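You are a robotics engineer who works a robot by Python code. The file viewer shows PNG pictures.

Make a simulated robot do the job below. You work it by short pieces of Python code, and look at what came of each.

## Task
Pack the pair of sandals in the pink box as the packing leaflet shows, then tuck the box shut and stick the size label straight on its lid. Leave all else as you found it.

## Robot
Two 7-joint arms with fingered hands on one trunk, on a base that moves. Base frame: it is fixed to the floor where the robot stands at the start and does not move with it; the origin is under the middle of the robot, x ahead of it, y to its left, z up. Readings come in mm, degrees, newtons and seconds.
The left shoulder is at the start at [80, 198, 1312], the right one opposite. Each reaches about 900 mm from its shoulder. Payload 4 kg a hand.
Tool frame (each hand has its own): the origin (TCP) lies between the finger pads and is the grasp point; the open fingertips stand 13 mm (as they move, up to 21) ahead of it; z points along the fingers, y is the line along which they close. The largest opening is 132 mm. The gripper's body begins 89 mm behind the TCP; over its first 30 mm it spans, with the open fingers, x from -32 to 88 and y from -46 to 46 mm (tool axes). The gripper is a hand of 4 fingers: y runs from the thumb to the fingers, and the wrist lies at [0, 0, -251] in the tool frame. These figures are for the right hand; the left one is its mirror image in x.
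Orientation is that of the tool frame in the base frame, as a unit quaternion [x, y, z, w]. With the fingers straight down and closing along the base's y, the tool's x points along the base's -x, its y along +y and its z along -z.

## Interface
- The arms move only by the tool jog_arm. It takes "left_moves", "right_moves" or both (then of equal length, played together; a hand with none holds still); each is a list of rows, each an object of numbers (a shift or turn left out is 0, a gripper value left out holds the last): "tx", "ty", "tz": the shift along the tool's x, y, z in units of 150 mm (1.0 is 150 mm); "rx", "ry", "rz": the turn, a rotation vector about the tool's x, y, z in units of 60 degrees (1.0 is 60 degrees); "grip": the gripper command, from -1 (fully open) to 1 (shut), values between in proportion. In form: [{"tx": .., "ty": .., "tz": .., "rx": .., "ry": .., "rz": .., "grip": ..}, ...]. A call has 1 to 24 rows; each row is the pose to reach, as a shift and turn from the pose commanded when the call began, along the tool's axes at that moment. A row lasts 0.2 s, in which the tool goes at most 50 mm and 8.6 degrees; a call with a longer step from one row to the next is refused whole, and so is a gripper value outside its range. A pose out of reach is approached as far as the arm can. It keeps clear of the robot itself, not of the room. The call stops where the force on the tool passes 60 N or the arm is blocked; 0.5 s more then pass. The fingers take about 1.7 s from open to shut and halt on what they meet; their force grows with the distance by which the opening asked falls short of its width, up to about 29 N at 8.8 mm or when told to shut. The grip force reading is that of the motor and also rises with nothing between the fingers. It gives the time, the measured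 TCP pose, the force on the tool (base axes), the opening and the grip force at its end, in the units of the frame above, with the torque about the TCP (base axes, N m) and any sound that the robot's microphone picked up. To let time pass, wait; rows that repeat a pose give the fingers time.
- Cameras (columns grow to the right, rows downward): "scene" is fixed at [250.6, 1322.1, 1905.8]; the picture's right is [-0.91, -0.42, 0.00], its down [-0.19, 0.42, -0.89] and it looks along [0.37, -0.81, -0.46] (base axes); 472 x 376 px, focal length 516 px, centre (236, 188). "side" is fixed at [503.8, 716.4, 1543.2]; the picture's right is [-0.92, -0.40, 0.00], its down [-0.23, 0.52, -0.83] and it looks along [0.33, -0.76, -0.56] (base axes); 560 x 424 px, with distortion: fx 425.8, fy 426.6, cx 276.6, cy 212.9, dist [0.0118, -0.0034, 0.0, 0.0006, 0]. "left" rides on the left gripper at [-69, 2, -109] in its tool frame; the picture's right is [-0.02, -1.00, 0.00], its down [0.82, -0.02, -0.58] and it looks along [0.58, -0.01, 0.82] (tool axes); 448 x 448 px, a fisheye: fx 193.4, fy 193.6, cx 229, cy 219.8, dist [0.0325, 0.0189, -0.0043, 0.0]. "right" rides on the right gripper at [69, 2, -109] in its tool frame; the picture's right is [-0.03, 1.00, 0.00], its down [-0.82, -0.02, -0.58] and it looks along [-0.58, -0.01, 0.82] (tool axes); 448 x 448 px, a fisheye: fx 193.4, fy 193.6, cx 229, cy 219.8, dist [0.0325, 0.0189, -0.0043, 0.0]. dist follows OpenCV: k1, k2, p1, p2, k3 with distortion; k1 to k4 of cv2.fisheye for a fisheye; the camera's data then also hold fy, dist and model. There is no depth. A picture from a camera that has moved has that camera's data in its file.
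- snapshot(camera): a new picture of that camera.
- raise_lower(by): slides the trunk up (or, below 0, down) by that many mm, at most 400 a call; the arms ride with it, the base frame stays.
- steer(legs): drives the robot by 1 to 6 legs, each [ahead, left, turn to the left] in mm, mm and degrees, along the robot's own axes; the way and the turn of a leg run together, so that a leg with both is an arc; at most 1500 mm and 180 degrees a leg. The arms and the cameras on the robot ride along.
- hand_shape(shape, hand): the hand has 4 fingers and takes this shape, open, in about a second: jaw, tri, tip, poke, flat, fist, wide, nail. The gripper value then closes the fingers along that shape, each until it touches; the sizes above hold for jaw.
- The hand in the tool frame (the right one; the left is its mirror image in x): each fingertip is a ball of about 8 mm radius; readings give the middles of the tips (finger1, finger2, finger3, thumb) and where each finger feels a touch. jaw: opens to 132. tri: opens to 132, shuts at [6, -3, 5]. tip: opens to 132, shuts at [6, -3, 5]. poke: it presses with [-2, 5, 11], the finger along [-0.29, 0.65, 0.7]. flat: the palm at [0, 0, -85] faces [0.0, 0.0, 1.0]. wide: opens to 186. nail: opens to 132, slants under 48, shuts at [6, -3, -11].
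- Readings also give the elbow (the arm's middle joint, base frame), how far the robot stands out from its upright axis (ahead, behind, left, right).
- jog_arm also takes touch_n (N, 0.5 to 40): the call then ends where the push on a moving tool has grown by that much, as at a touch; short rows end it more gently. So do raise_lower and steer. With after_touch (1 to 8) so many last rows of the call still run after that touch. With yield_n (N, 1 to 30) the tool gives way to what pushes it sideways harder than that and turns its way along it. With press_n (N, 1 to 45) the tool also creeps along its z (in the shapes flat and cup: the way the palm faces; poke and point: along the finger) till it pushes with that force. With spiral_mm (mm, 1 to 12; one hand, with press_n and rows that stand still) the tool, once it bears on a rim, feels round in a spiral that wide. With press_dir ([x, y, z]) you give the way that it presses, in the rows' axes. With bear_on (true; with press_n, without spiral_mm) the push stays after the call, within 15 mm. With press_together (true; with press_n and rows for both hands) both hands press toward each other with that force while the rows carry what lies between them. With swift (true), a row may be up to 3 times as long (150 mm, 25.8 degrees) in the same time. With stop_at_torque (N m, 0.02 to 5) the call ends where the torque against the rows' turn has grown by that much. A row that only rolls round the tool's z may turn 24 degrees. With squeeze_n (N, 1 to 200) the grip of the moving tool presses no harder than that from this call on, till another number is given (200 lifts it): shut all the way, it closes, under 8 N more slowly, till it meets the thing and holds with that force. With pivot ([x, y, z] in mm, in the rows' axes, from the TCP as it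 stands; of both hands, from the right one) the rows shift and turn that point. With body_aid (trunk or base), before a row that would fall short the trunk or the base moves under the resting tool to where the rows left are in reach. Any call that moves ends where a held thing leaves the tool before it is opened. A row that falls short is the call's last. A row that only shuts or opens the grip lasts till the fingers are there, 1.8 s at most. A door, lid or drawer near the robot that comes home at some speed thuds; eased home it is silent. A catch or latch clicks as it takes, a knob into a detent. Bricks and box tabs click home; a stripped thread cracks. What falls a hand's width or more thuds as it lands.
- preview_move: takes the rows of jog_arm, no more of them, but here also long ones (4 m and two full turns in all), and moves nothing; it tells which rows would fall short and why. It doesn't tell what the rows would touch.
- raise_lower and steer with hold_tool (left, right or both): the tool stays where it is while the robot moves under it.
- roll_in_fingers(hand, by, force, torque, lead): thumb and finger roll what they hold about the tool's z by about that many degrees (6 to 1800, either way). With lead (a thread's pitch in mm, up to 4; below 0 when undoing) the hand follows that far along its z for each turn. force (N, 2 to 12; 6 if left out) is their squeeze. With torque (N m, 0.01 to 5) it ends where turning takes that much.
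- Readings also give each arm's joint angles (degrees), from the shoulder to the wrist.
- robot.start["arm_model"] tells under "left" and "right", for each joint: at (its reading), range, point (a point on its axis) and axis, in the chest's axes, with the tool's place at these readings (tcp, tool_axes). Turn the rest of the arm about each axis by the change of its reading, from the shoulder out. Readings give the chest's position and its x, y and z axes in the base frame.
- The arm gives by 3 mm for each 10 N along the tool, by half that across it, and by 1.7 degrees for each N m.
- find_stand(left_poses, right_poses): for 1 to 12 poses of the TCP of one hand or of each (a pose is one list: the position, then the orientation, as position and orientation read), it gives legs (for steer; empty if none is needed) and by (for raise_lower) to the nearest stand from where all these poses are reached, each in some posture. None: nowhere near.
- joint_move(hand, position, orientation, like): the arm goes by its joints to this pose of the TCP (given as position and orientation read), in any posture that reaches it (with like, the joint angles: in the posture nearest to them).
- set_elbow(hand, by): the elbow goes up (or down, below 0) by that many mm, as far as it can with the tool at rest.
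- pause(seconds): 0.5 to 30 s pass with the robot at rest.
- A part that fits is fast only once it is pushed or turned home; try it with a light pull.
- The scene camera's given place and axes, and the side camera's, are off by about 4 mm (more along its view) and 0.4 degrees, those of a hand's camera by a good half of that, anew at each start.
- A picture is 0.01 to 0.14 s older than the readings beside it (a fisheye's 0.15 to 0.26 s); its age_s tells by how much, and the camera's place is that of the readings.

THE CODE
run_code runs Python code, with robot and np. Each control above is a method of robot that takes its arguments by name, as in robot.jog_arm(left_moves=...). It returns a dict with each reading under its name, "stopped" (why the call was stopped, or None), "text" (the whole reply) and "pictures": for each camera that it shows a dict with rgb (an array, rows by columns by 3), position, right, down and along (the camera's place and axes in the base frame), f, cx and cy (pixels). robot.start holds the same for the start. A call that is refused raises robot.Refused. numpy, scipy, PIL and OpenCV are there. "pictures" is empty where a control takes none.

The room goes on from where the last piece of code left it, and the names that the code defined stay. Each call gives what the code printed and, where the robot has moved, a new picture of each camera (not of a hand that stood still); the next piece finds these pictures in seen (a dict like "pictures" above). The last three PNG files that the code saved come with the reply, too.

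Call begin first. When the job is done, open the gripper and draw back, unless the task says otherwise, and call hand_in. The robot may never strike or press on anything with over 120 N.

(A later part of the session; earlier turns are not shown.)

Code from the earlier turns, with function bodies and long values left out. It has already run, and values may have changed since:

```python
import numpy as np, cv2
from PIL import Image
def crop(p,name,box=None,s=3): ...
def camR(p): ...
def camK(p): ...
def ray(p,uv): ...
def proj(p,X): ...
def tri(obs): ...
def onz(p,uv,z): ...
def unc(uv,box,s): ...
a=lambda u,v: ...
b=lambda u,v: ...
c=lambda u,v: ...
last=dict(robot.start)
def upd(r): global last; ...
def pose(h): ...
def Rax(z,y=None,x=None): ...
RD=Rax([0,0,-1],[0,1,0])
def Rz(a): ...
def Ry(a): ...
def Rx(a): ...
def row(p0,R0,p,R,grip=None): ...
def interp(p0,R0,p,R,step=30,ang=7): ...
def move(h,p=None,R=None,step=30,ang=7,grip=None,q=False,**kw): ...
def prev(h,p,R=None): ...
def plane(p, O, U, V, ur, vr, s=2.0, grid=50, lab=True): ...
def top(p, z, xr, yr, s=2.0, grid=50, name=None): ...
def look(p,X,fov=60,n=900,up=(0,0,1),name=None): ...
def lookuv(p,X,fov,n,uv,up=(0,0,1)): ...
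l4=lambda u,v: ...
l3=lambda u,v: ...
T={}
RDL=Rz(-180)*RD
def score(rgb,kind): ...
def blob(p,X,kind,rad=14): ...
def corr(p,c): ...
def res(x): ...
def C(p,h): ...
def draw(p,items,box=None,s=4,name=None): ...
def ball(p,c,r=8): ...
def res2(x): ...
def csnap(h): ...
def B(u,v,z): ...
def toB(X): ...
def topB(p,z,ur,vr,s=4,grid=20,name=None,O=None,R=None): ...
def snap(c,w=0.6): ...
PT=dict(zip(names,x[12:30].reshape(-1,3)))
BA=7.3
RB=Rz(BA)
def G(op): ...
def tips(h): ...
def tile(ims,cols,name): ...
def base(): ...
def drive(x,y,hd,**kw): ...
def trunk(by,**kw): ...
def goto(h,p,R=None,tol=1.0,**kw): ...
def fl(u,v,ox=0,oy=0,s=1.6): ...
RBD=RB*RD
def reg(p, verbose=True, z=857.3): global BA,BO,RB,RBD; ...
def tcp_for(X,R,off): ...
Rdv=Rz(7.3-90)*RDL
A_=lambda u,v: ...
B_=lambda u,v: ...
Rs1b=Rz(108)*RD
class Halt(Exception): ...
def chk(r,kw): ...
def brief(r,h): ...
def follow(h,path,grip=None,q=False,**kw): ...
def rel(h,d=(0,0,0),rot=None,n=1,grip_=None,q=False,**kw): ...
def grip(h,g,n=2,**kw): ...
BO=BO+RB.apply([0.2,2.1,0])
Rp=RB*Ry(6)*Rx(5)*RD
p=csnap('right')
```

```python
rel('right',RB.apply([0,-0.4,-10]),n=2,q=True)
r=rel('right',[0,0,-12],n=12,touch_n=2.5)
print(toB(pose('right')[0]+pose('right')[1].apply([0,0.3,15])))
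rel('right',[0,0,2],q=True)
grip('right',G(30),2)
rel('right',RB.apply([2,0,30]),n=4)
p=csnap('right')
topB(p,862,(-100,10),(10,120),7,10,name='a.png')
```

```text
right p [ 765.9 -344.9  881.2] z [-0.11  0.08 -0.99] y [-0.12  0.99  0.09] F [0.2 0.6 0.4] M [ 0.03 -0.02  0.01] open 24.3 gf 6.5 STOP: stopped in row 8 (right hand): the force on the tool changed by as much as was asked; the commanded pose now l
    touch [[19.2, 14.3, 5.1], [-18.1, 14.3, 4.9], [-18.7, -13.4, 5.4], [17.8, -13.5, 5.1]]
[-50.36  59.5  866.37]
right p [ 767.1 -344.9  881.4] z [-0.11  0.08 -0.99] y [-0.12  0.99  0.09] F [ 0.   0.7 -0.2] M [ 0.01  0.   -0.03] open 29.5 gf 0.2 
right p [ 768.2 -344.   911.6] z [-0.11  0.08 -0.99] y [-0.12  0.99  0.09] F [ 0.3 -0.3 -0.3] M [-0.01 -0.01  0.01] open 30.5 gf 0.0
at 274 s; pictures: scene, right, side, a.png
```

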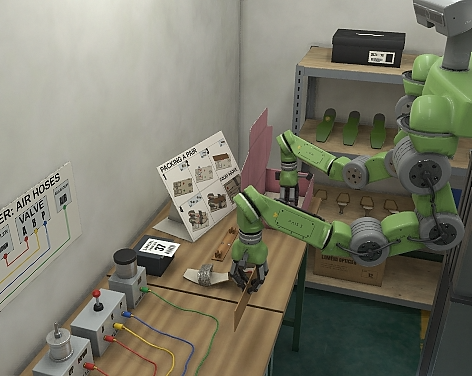

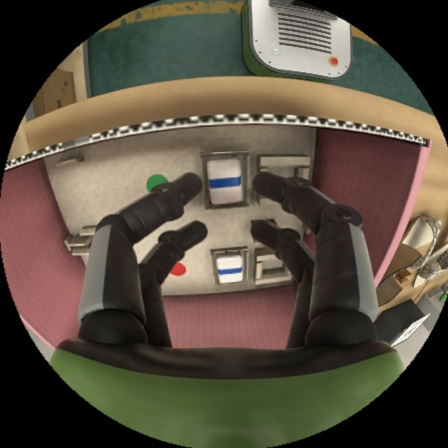

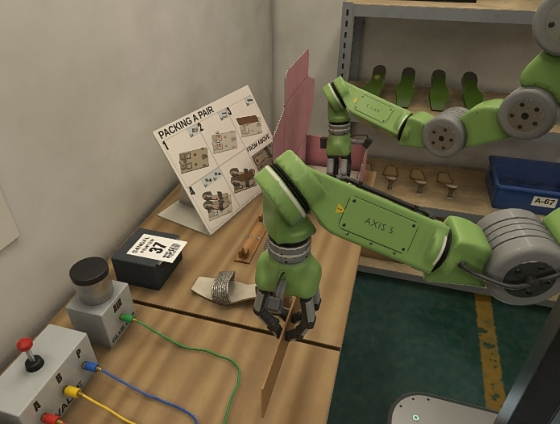

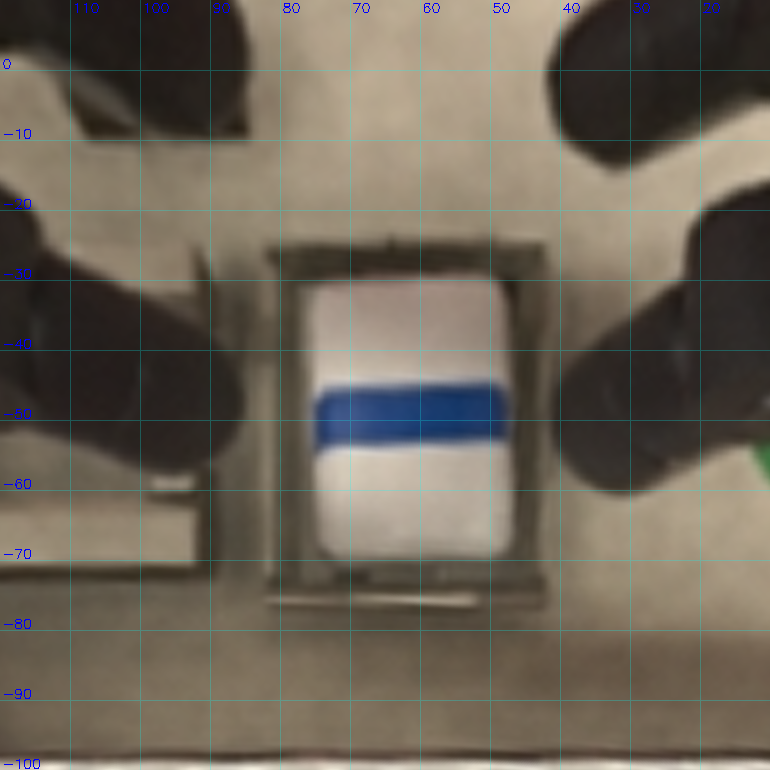

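```python
move('right',B(-20,40,1030),RBD,q=True,step=20)
move('right',B(15,0,1030),RBD,q=True)
p=csnap('right');m=reg(p)
topB(p,857.3,(-110,110),(-140,160),3.5,name='a.png')
move('right',[780,-330,1080],RBD)
move('left',[730,230,1065],Rdv,step=20)
drive(290,-380,7.1)
brief(last,'left');brief(last,'right')
```

```text
mid shift [-0.56  0.27] yaw 7.443210587321459 len 99.64713151858096 136 186
right p [ 778.4 -330.8 1081.7] z [ 0. -0. -1.] y [-0.13  0.99 -0.  ] F [-0.9  0.4 -1.1] M [ 0.   -0.02 -0.01] open 30.5 gf 0.0 
left p [ 730.   229.6 1064.5] z [ 0.01  0.   -1.  ] y [-0.99 -0.13 -0.01] F [-0.7 -0.2  0.4] M [0.   0.03 0.02] open 0.4 gf 13.8 
    touch [[-18.2, 1.2, 5.4], [17.5, 1.1, 4.6], [18.2, -2.8, 5.1], [-18.1, -1.5, 4.0]]
base [ 292.1 -380.4    6.9] None chest [293.0, -383.0, 1421.0]
left p [ 773.1 -120.8 1066.3] z [ 0.  0. -1.] y [-0.99 -0.13 -0.  ] F [-0.9 -0.5  0.9] M [ 0.   -0.01 -0.02] open 0.4 gf 14.0 
    touch [[-18.2, 1.6, 5.2], [18.5, -0.1, 4.5], [18.0, -2.5, 5.1], [-17.3, -3.1, 4.4]]
right p [ 822.2 -680.7 1081.6] z [ 0. -0. -1.] y [-0.13  0.99 -0.  ] F [-0.1  0.8  0.9] M [0.   0.   0.01] open 30.5 gf 0.0 
    touch [[19.5, 14.7, 5.1], [-17.6, 14.3, 4.8], [-19.3, -14.8, 4.3], [17.5, -12.2, 4.2]]
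at 284 s; pictures: scene, right, left, side, a.png
```

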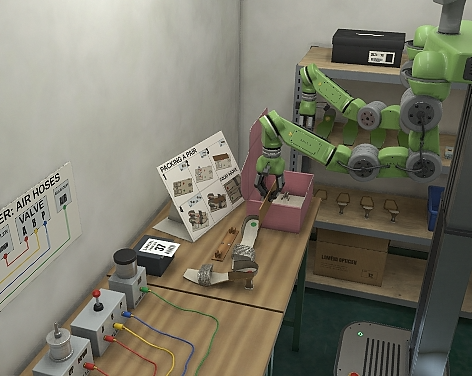

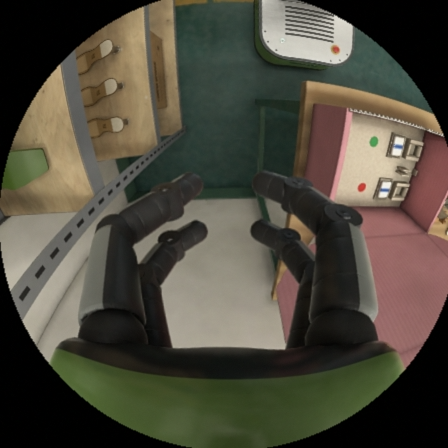

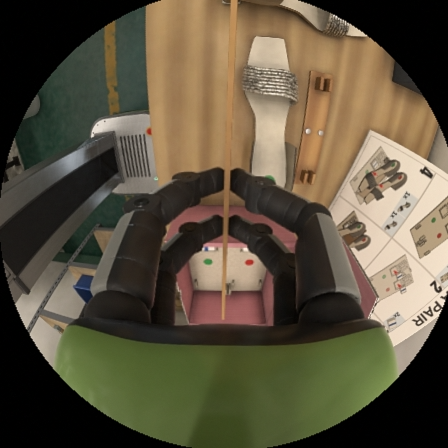

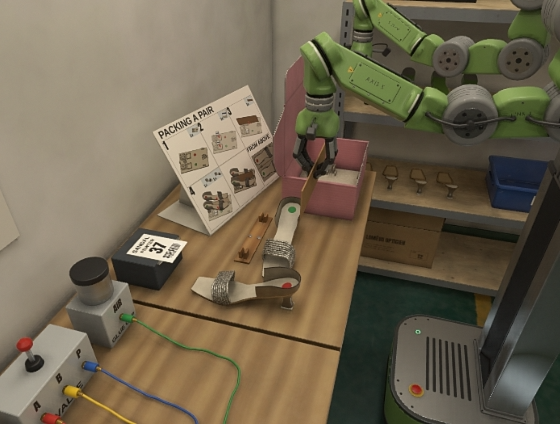

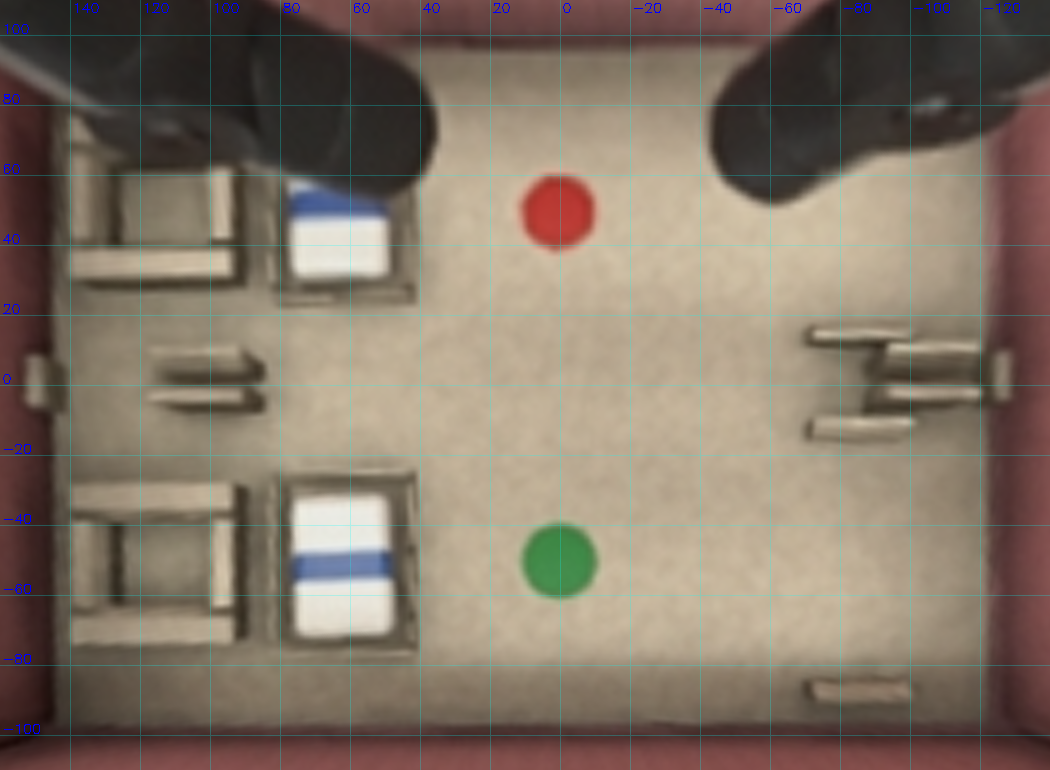

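```python
BO=BO+RB.apply([-0.4,0.3,0])
Rdv=Rz(BA-90)*RDL
goto('left',B(0,11.5,1045),Rdv,step=20)
grip('right',-1)
Ro=Rz(50)*Ry(-25)*RD
prev('right',[720,-600,1030],Ro)
move('right',[720,-600,1030],Ro)
pr=csnap('right');pl=csnap('left')
im=plane(pr,B(0,0,0),RB.apply([0,-1,0]),[0,0,-1],(-170,150),(-1090,-940),4).copy()
for v in range(-160,150,20): cv2.line(im,(int((v+170)*4),0),(int((v+170)*4),20),(0,255,255),1);cv2.putText(im,str(-v),(int((v+170)*4),32),0,.4,(0,0,255),1)
for z in range(940,1090,10): cv2.line(im,(0,int((1090-z)*4)),(20,int((1090-z)*4)),(0,255,255),1);cv2.putText(im,str(z),(22,int((1090-z)*4)),0,.4,(0,0,255),1)
Image.fromarray(im).save('a.png')
topB(pl,857.3,(-110,110),(-140,160),4,name='b.png')
print(toB(pose('left')[0]),toB(pl['position']),toB(pr['position']))
```

```text
left p [ 820.  -384.7 1044.1] z [ 0. -0. -1.] y [-0.99 -0.13  0.  ] F [-0.4  0.8 -0.1] M [0.02 0.02 0.  ] open 0.4 gf 13.2 
    touch [[-17.4, 1.1, 4.8], [17.6, 1.2, 4.8], [17.7, -2.5, 4.8], [-18.2, -1.8, 3.9]]
right p [ 822.5 -679.1 1080.4] z [ 0. -0. -1.] y [-0.13  0.99 -0.  ] F [-0.2  0.7 -0.2] M [ 0.01 -0.02  0.04] open 130.4 gf 0.1 
every row is in reach
right fingertips at the last pose, as now bent (base frame): [[655.0, -564.0, 1018.0], [676.0, -538.0, 1033.0], [789.0, -634.0, 1034.0], [768.0, -659.0, 1018.0]]
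right p [ 718.7 -600.7 1030.7] z [ 0.27  0.33 -0.91] y [-0.77  0.64  0.  ] F [0.2 0.2 0.1] M [-0.02  0.03 -0.01] open 130.5 gf 0.0 
[   0.29   11.37 1044.2 ] [  -0.93   79.17 1154.55] [-207.05 -258.67 1097.41]
at 292 s; pictures: scene, right, left, side, a.png, b.png
```

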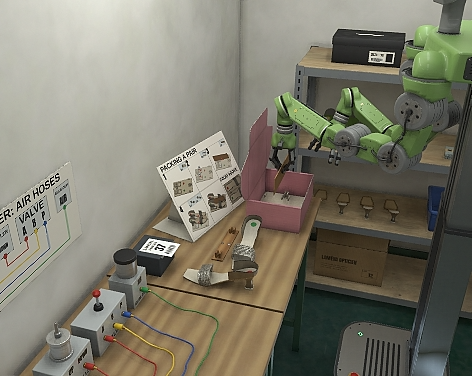

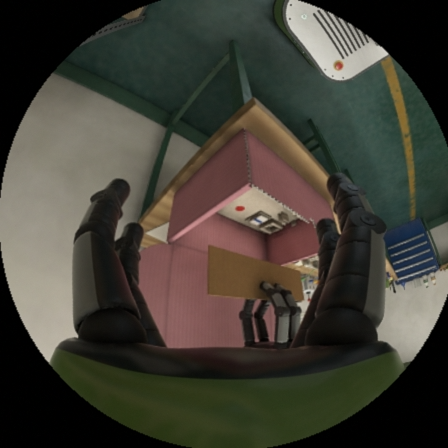

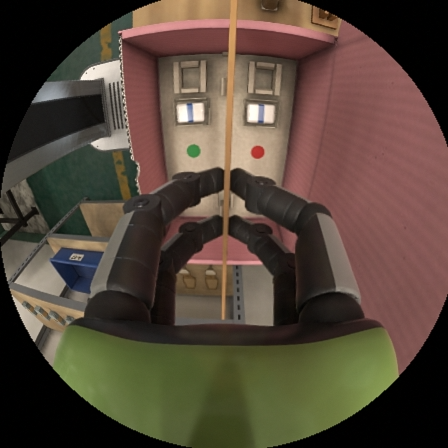

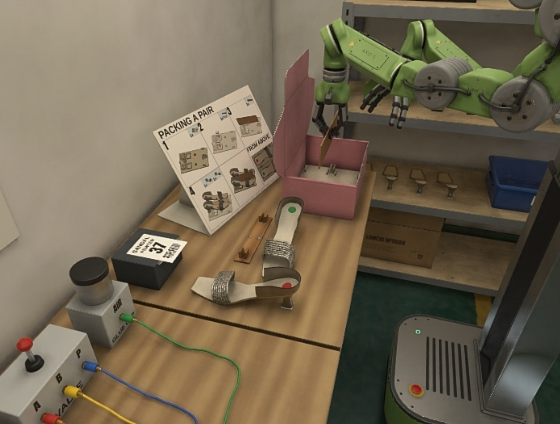

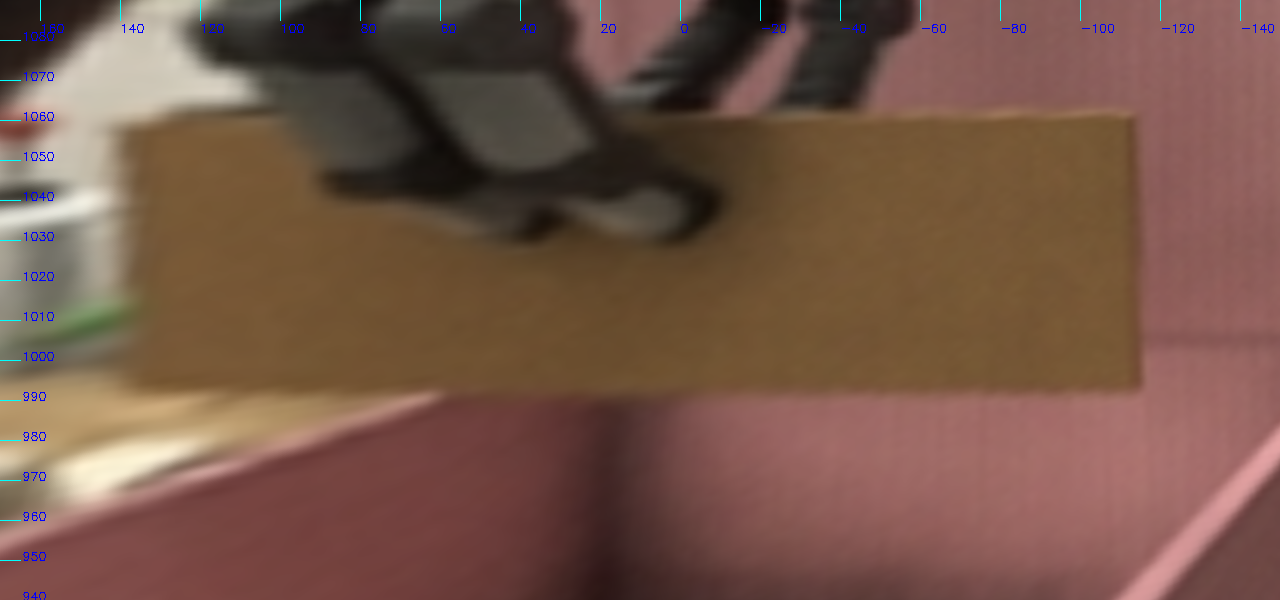

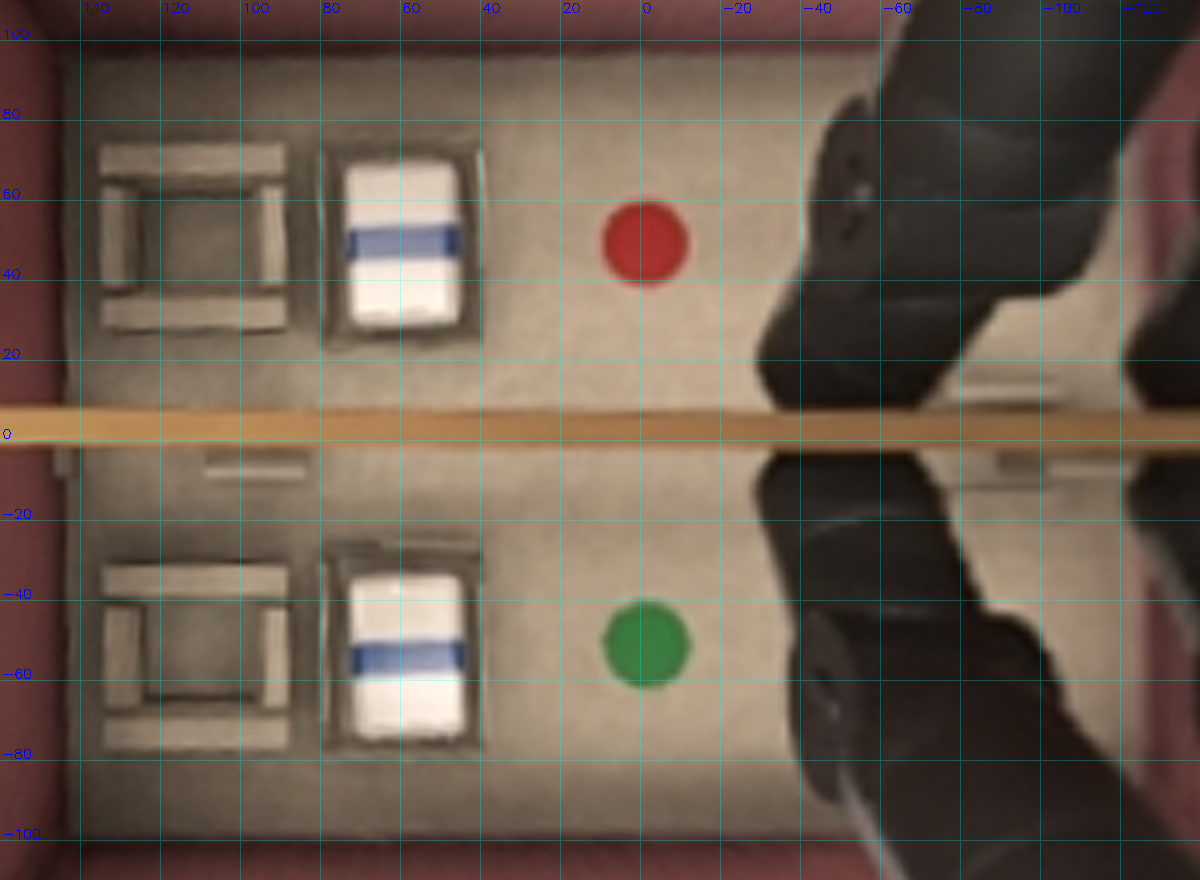

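```python
BO=BO+RB.apply([-0.8,-1.2,0])
rel('left',RB.apply([-1.5,-1.0,-10]),n=2,q=True)
rel('left',[0,0,-95],n=20,touch_n=3)
pl=csnap('left')
topB(pl,878,(-40,40),(-140,160),4.5,10,name='b.png')
print(toB(pose('left')[0]),toB(pl['position']))
crop(pl,'a.png',(170,0,290,330),4)
```

```text
left p [ 818.8 -385.7  939.5] z [ 0. -0. -1.] y [-0.99 -0.13  0.  ] F [-0.1 -0.9 -0.1] M [-0.01  0.01  0.01] open 0.4 gf 14.2 
    touch [[-18.4, 1.0, 5.2], [18.1, 1.3, 5.3], [18.3, -2.0, 4.6], [-18.2, -1.7, 4.0]]
[ -0.26  11.43 939.7 ] [  -4.17   79.57 1049.15]
at 298 s; pictures: scene, left, side, b.png, a.png
```

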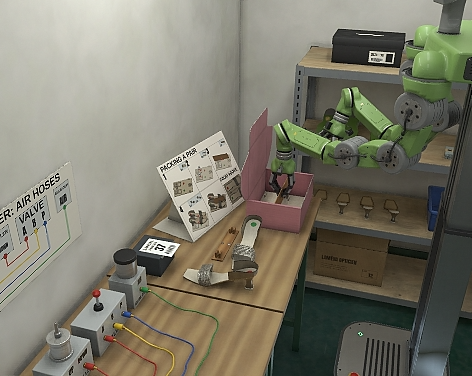

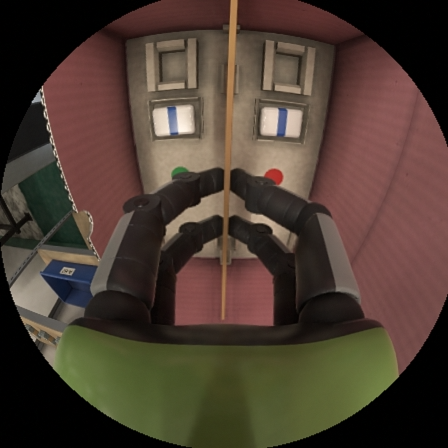

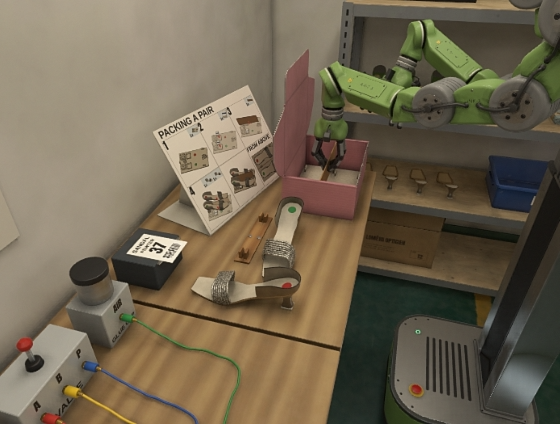

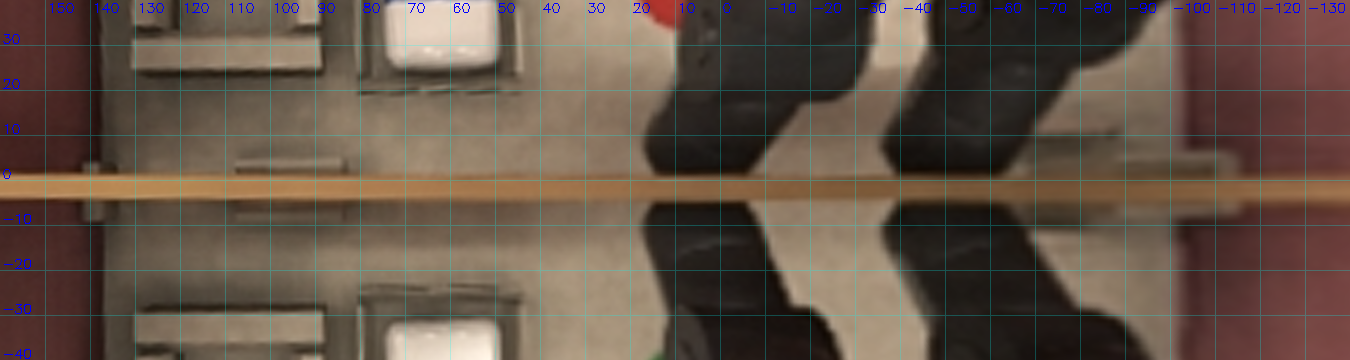

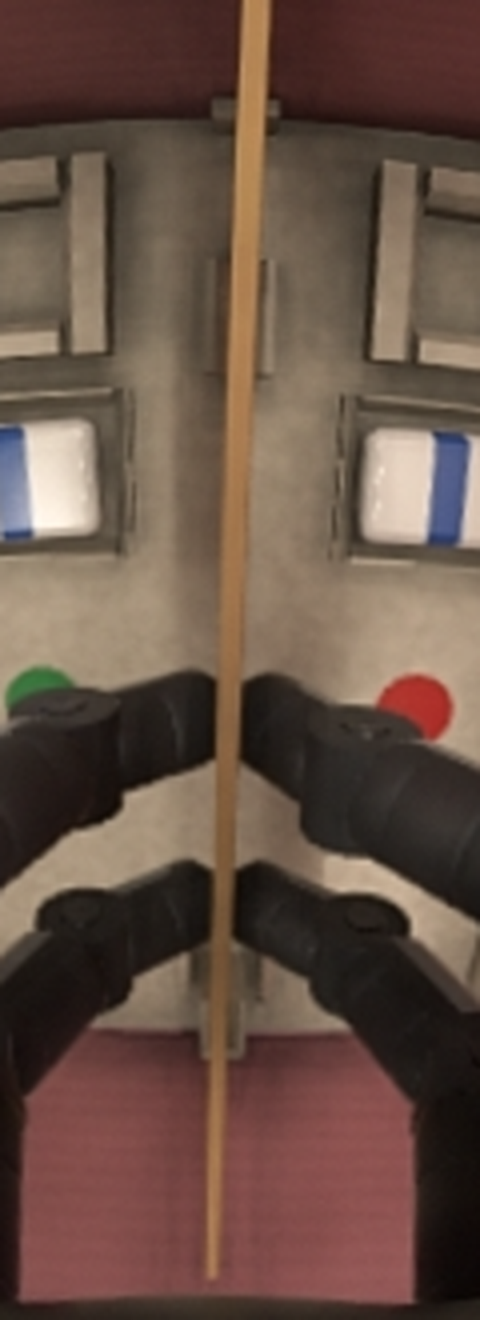

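```python
rel('left',RB.apply([0.6,-1.3,0]),rot=Rz(0.25),q=True)
r=rel('left',[0,0,-33],n=22,touch_n=3)
print(toB(pose('left')[0]))
pl=csnap('left')
crop(pl,'a.png',(170,0,290,330),4)
```

```text
left p [ 819.2 -385.3  910.8] z [ 0. -0. -1.] y [-0.99 -0.13  0.  ] F [-0.6  0.   0.2] M [ 0.03  0.   -0.01] open 0.3 gf 13.6 STOP: stopped in row 22 (left hand): the force on the tool changed by as much as was asked; the commanded pose now l
    touch [[-18.7, 1.4, 3.9], [18.1, 1.2, 5.4], [17.6, -2.0, 4.6], [-18.0, -2.2, 3.3]]
[  0.1   11.89 910.8 ]
at 304 s; pictures: scene, left, side, a.png
```

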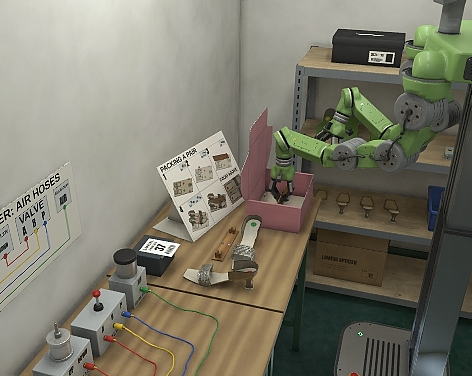

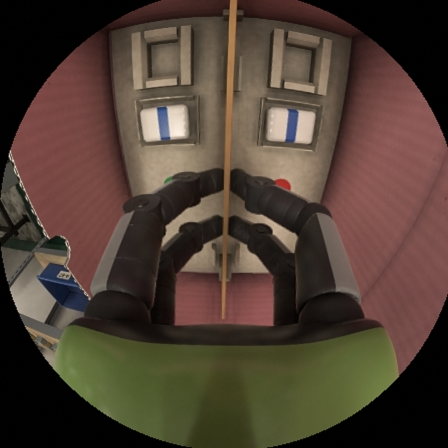

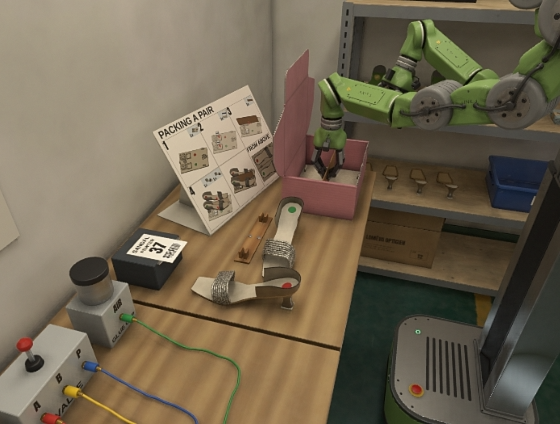

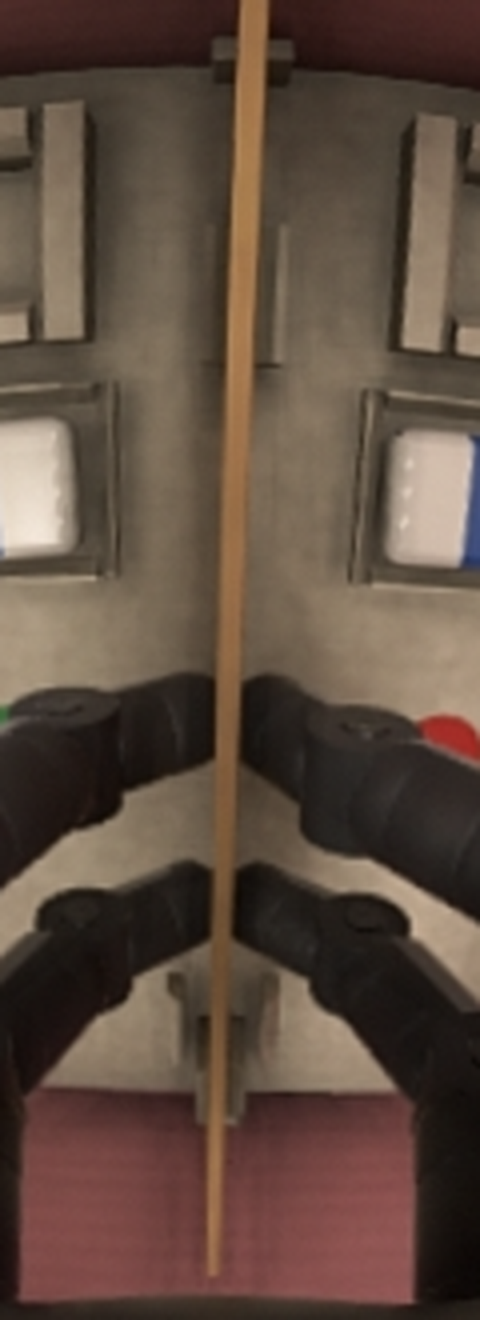

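```python
rel('left',[0,0,-3],n=4,touch_n=5)
grip('left',G(20),2)
rel('left',[0,0,110],n=6)
grip('left',-1)
goto('left',B(-15,-30,1030),Rdv)
pl=csnap('left');m=reg(pl)
topB(pl,857.3,(-110,110),(-140,160),4,name='b.png')
```

```text
left p [ 820.7 -386.   911.4] z [ 0. -0. -1.] y [-0.99 -0.13  0.  ] F [-0.1  1.5  0.1] M [ 0.04 -0.02  0.01] open 0.3 gf 13.9 STOP: stopped in row 4 (left hand): the force on the tool changed by as much as was asked; the commanded pose now li
    touch [[-18.3, 0.2, 4.9], [18.8, 1.1, 4.0], [18.8, -1.9, 4.9], [-18.1, -2.0, 4.7]]
left p [ 820.6 -386.   911.3] z [ 0. -0. -1.] y [-0.99 -0.13 -0.  ] F [ 0.  -0.4  0.2] M [-0.01 -0.01 -0.03] open 21.1 gf 0.0 
left p [ 819.3 -385.9 1019.7] z [ 0.   -0.01 -1.  ] y [-0.99 -0.13 -0.  ] F [-0.2 -0.7  0.6] M [0.01 0.04 0.03] open 21.4 gf 0.1 
left p [ 819.5 -386.2 1019.6] z [ 0. -0. -1.] y [-0.99 -0.13 -0.  ] F [ 0.2 -0.1  0.5] M [ 0.01 -0.02  0.04] open 131.5 gf 0.0 
left p [ 810.1 -429.4 1029.6] z [ 0.01  0.   -1.  ] y [-0.99 -0.12 -0.01] F [ 0.   0.2 -0.2] M [-0.04 -0.01  0.  ] open 131.5 gf 0.0 
mid shift [-1.08 -0.57] yaw 7.390109170509847 len 99.8526638119086 163 160
at 313 s; pictures: scene, left, side, b.png
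```

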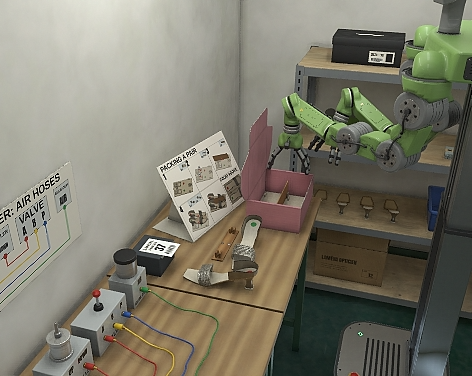

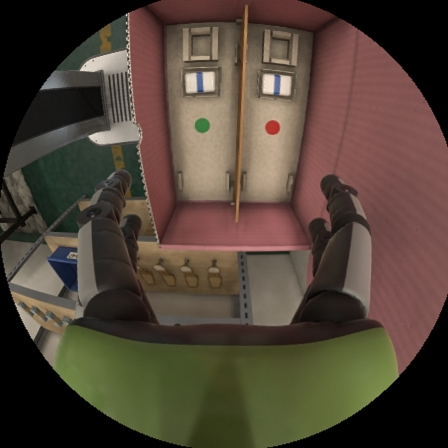

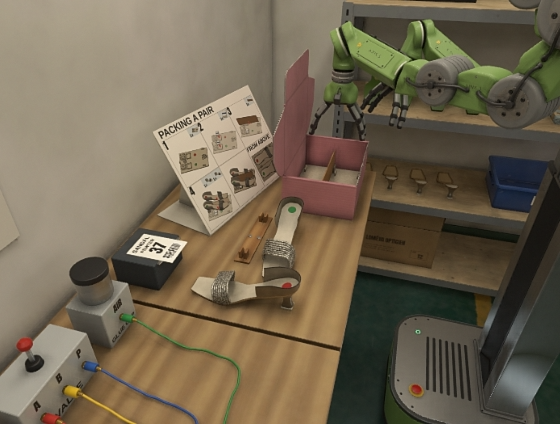

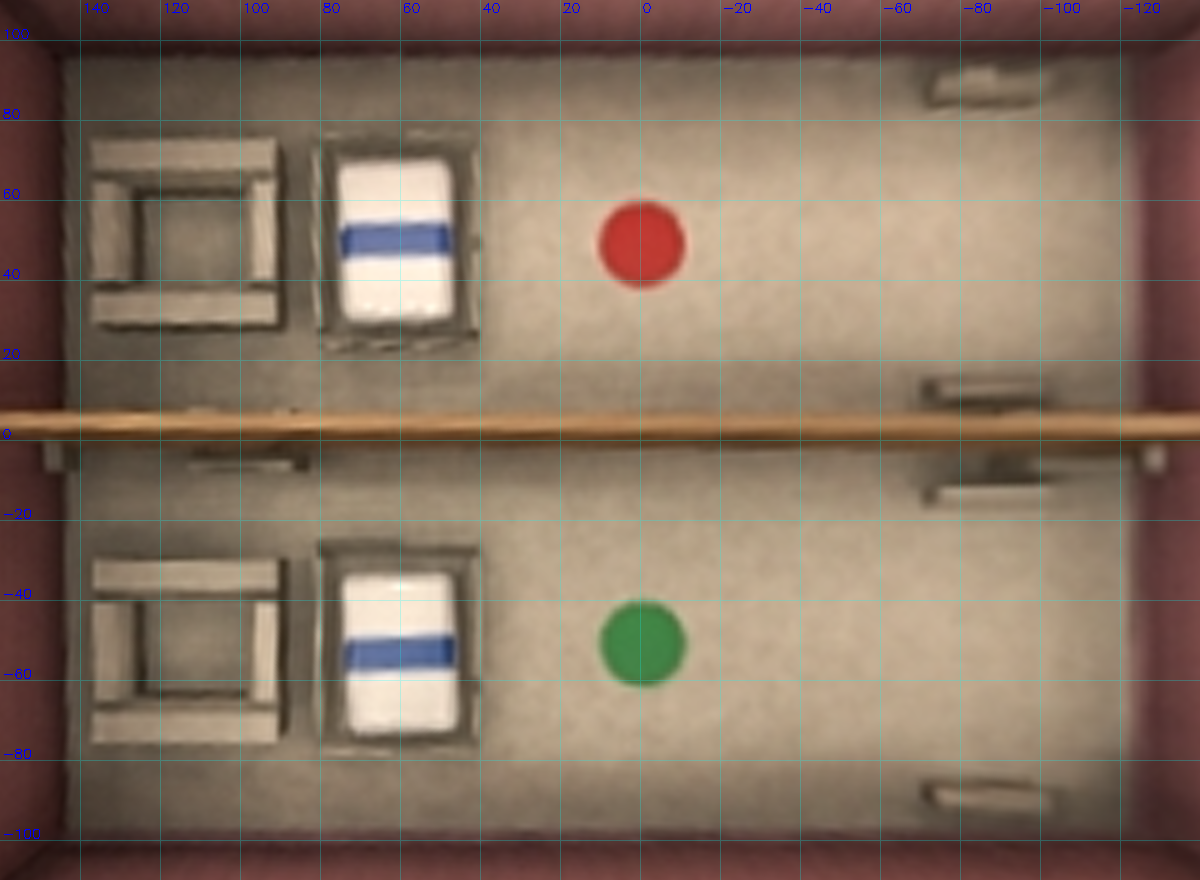

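```python
BO=BO+RB.apply([-0.8,-0.3,0])
move('left',[760,-300,1050],Rdv,q=True)
move('left',[770,-130,1050],Rz(7)*RDL,q=True)
move('right',[770,-560,1060],RBD,q=True)
drive(262,20,7)
brief(last,'left');brief(last,'right')
SV={}
goto('right',[720,-40,960],Rz(9)*Ry(-20)*RD);SV['g1']=csnap('right')
goto('right',[830,-20,975],Rz(9)*RD);SV['g2']=csnap('right')
tile([cv2.resize(SV[k]['rgb'][::-1,::-1][100:400],None,fx=3,fy=3,interpolation=cv2.INTER_CUBIC) for k in ('g1','g2')],1,'a.png')
```

```text
base [258.6  24.4   6.9] None chest [260.3, 25.5, 1423.2]
left p [ 738.6  274.9 1052. ] z [ 0.  0. -1.] y [ 0.13 -0.99 -0.  ] F [ 0.6  0.1 -0.2] M [ 0.   -0.02 -0.01] open 131.5 gf 0.0 
    touch [[-18.3, 0.2, 4.9], [18.8, 1.1, 4.0], [18.8, -1.9, 4.9], [-18.1, -2.0, 4.7]]
right p [ 738.1 -158.  1058.9] z [-0.  0. -1.] y [-0.12  0.99  0.  ] F [-0.1  0.4 -0.3] M [-0.02 -0.01  0.  ] open 130.5 gf 0.0 
    touch [[19.5, 14.7, 5.1], [-17.6, 14.3, 4.8], [-19.3, -14.8, 4.3], [17.5, -12.2, 4.2]]
right p [720.1 -40.7 959.8] z [ 0.34  0.05 -0.94] y [-0.16  0.99 -0.  ] F [-0.4 -0.1  0.2] M [ 0.05 -0.04  0.01] open 130.5 gf 0.0 
right p [828.6 -20.4 976.2] z [ 0. -0. -1.] y [-0.16  0.99 -0.  ] F [0.3 0.1 0.4] M [0.02 0.   0.02] open 130.5 gf 0.1
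at 330 s; pictures: scene, right, left, side, a.png
```

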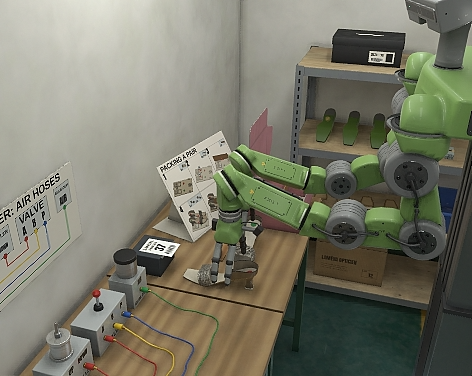

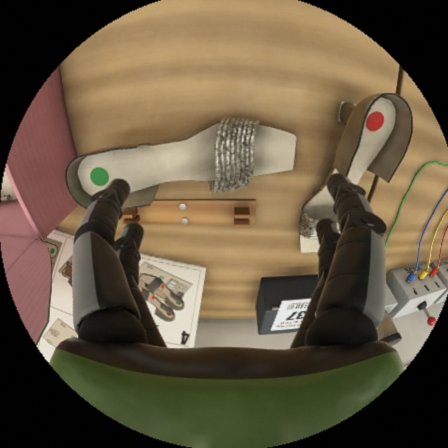

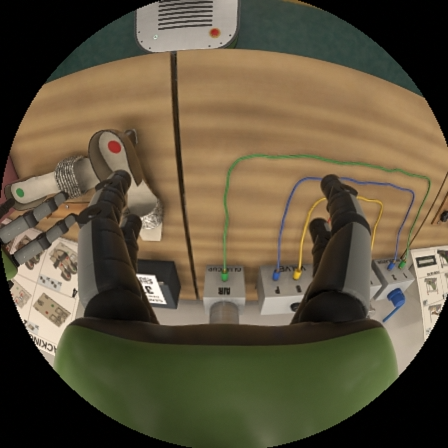

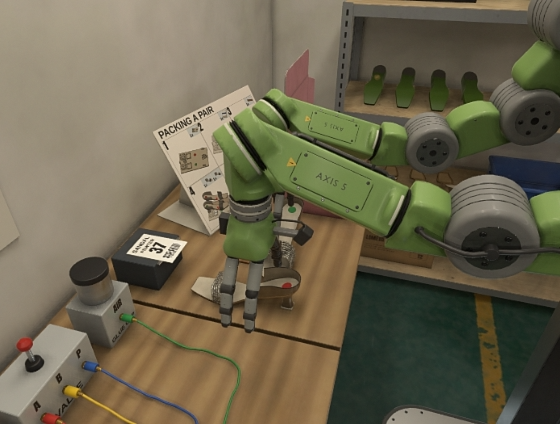

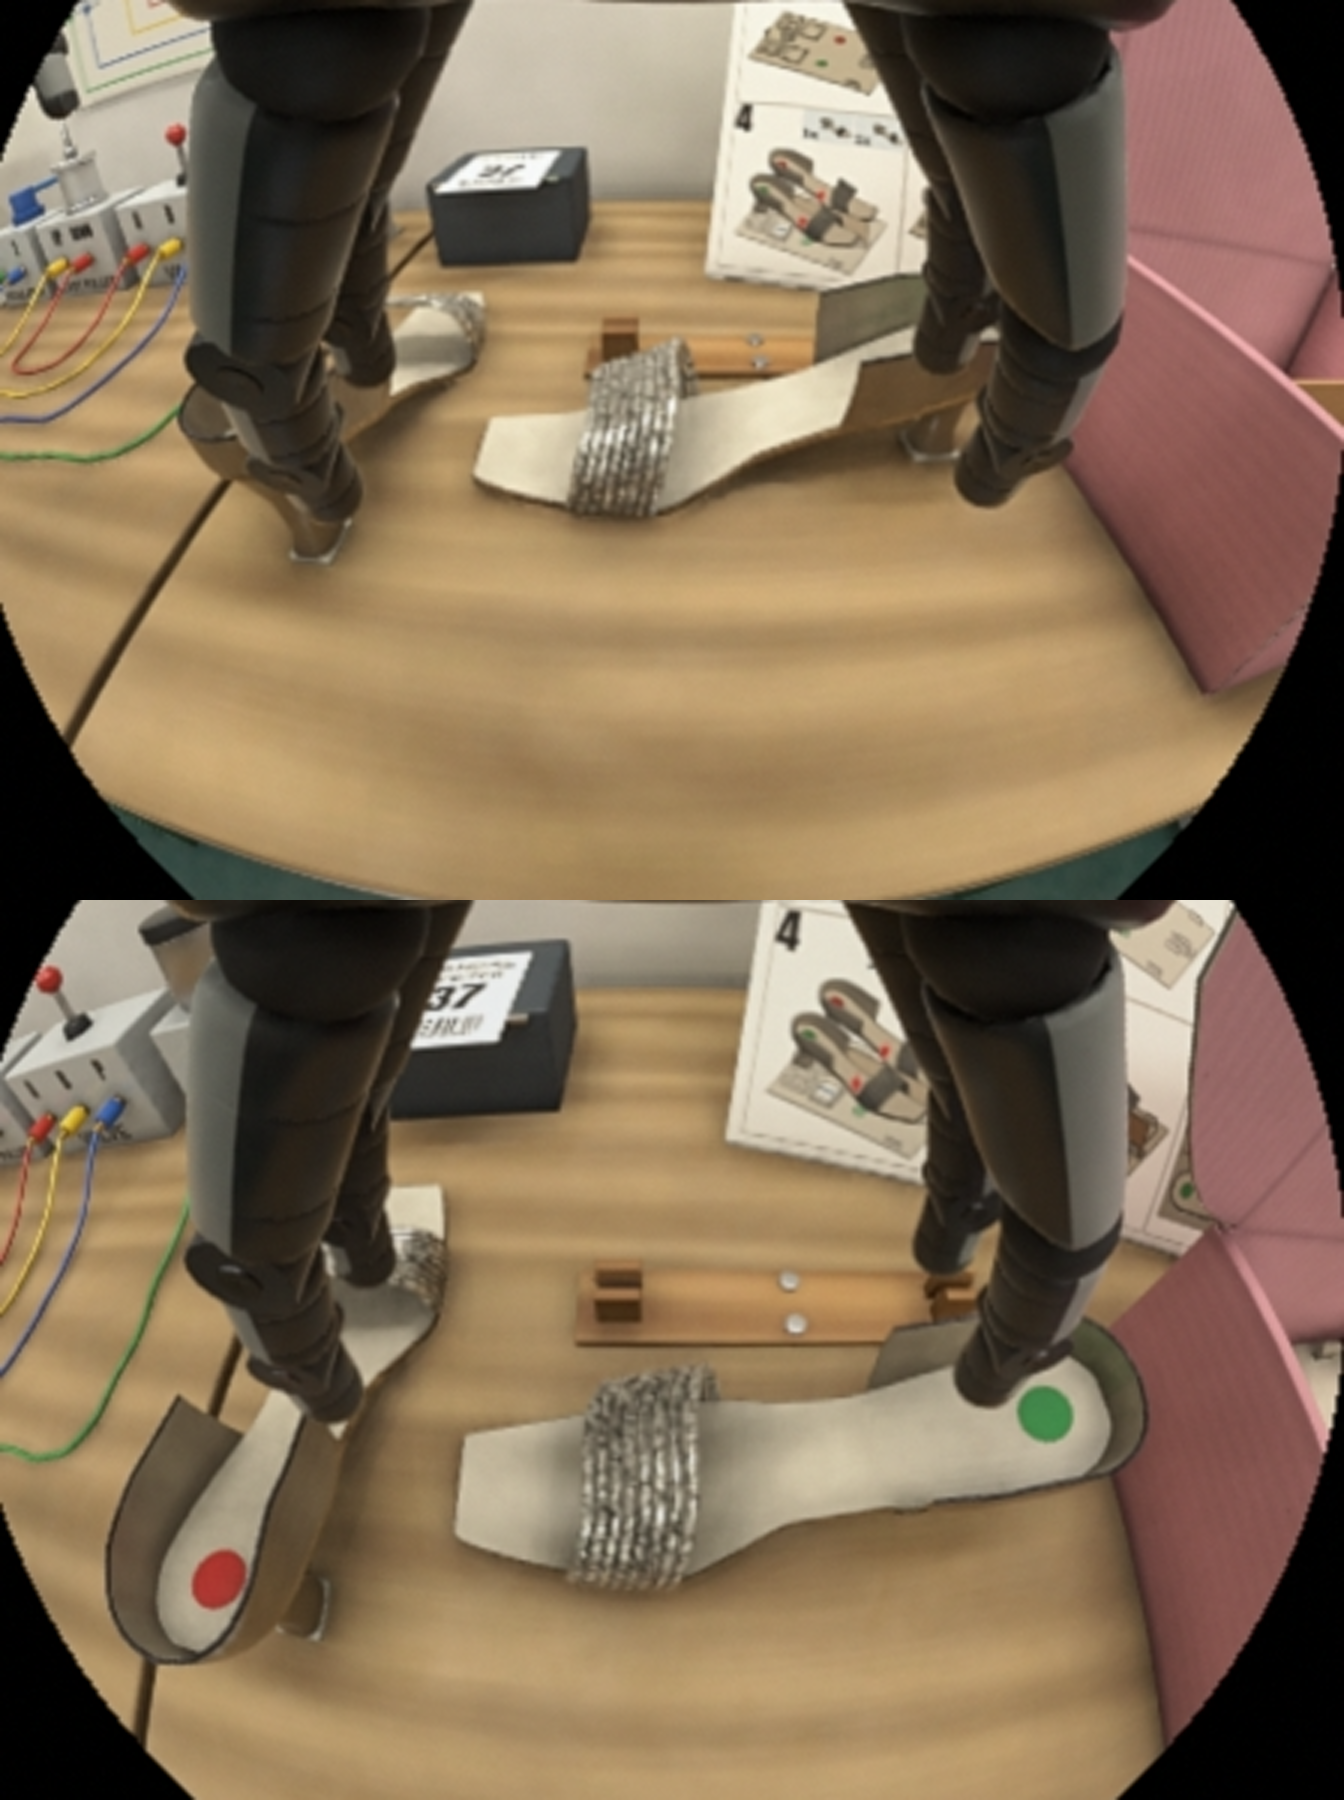

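```python
move('left',[740,400,1052],None,q=True)
goto('right',[812,30,985],Rz(-81)*RD);SV['g3']=csnap('right')
move('right',[820,-20,985],Rz(9)*RD,q=True)
goto('right',[826,-60,985],Rz(99)*RD);SV['g4']=csnap('right')
goto('right',[810,55,985],Rz(99)*RD);SV['g5']=csnap('right')
# sandal frame from dot and toe corners
def fl2(k,u,v,oy=0): return (SV[k],(447-((u+.5)/3-.5),447-100-((v-oy+.5)/3-.5)))
for n,o in dict(toeN=[fl2('g1',473,478),fl2('g2',455,1535,900)],toeF=[fl2('g1',489,418),fl2('g2',465,1435,900)],sfN=[fl2('g1',570,512),fl2('g2',568,1578,900)],srN=[fl2('g1',656,514),fl2('g2',680,1587,900)],cupF=[fl2('g1',819,291),fl2('g2',892,1328,900)]).items():
    T[n],e=tri(o);print(n,T[n],e)
o=[(SV[k],blob(SV[k],PT['sg'],'g')[1:3]) for k in('g2','g4')];print(tri(o))
tile([cv2.resize(SV[k]['rgb'][0:250,130:330],None,fx=4,fy=4,interpolation=cv2.INTER_CUBIC) for k in ('g3','g4')],2,'a.png')
```

```text
right p [812.   30.  985.3] z [ 0.   -0.01 -1.  ] y [0.99 0.15 0.  ] F [-0.4  0.7  0.1] M [ 0.   -0.01 -0.01] open 130.5 gf 0.1 
right p [824.3 -60.  985. ] z [-0.  0. -1.] y [-0.99 -0.15  0.  ] F [-0.4 -0.1  0.3] M [ 0.01 -0.01  0.04] open 130.5 gf 0.1 
right p [812.5  54.2 984.8] z [-0.  0. -1.] y [-0.99 -0.16  0.  ] F [-0.2  0.6  1.2] M [-0.02  0.02  0.01] open 130.5 gf 0.0 
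toeN [788.13  52.6  858.61] [0.53 0.53]
toeF [828.74  59.42 860.05] [0.16 0.16]
sfN [781.28   6.95 852.08] [0.87 0.87]
srN [783.34 -32.35 854.92] [1.91 1.91]
cupF [865.14 -94.56 920.79] [0.7 0.7]
(array([ 842.86, -157.54,  909.4 ]), array([0.01, 0.01]))
at 349 s; pictures: scene, right, left, side, a.png
```

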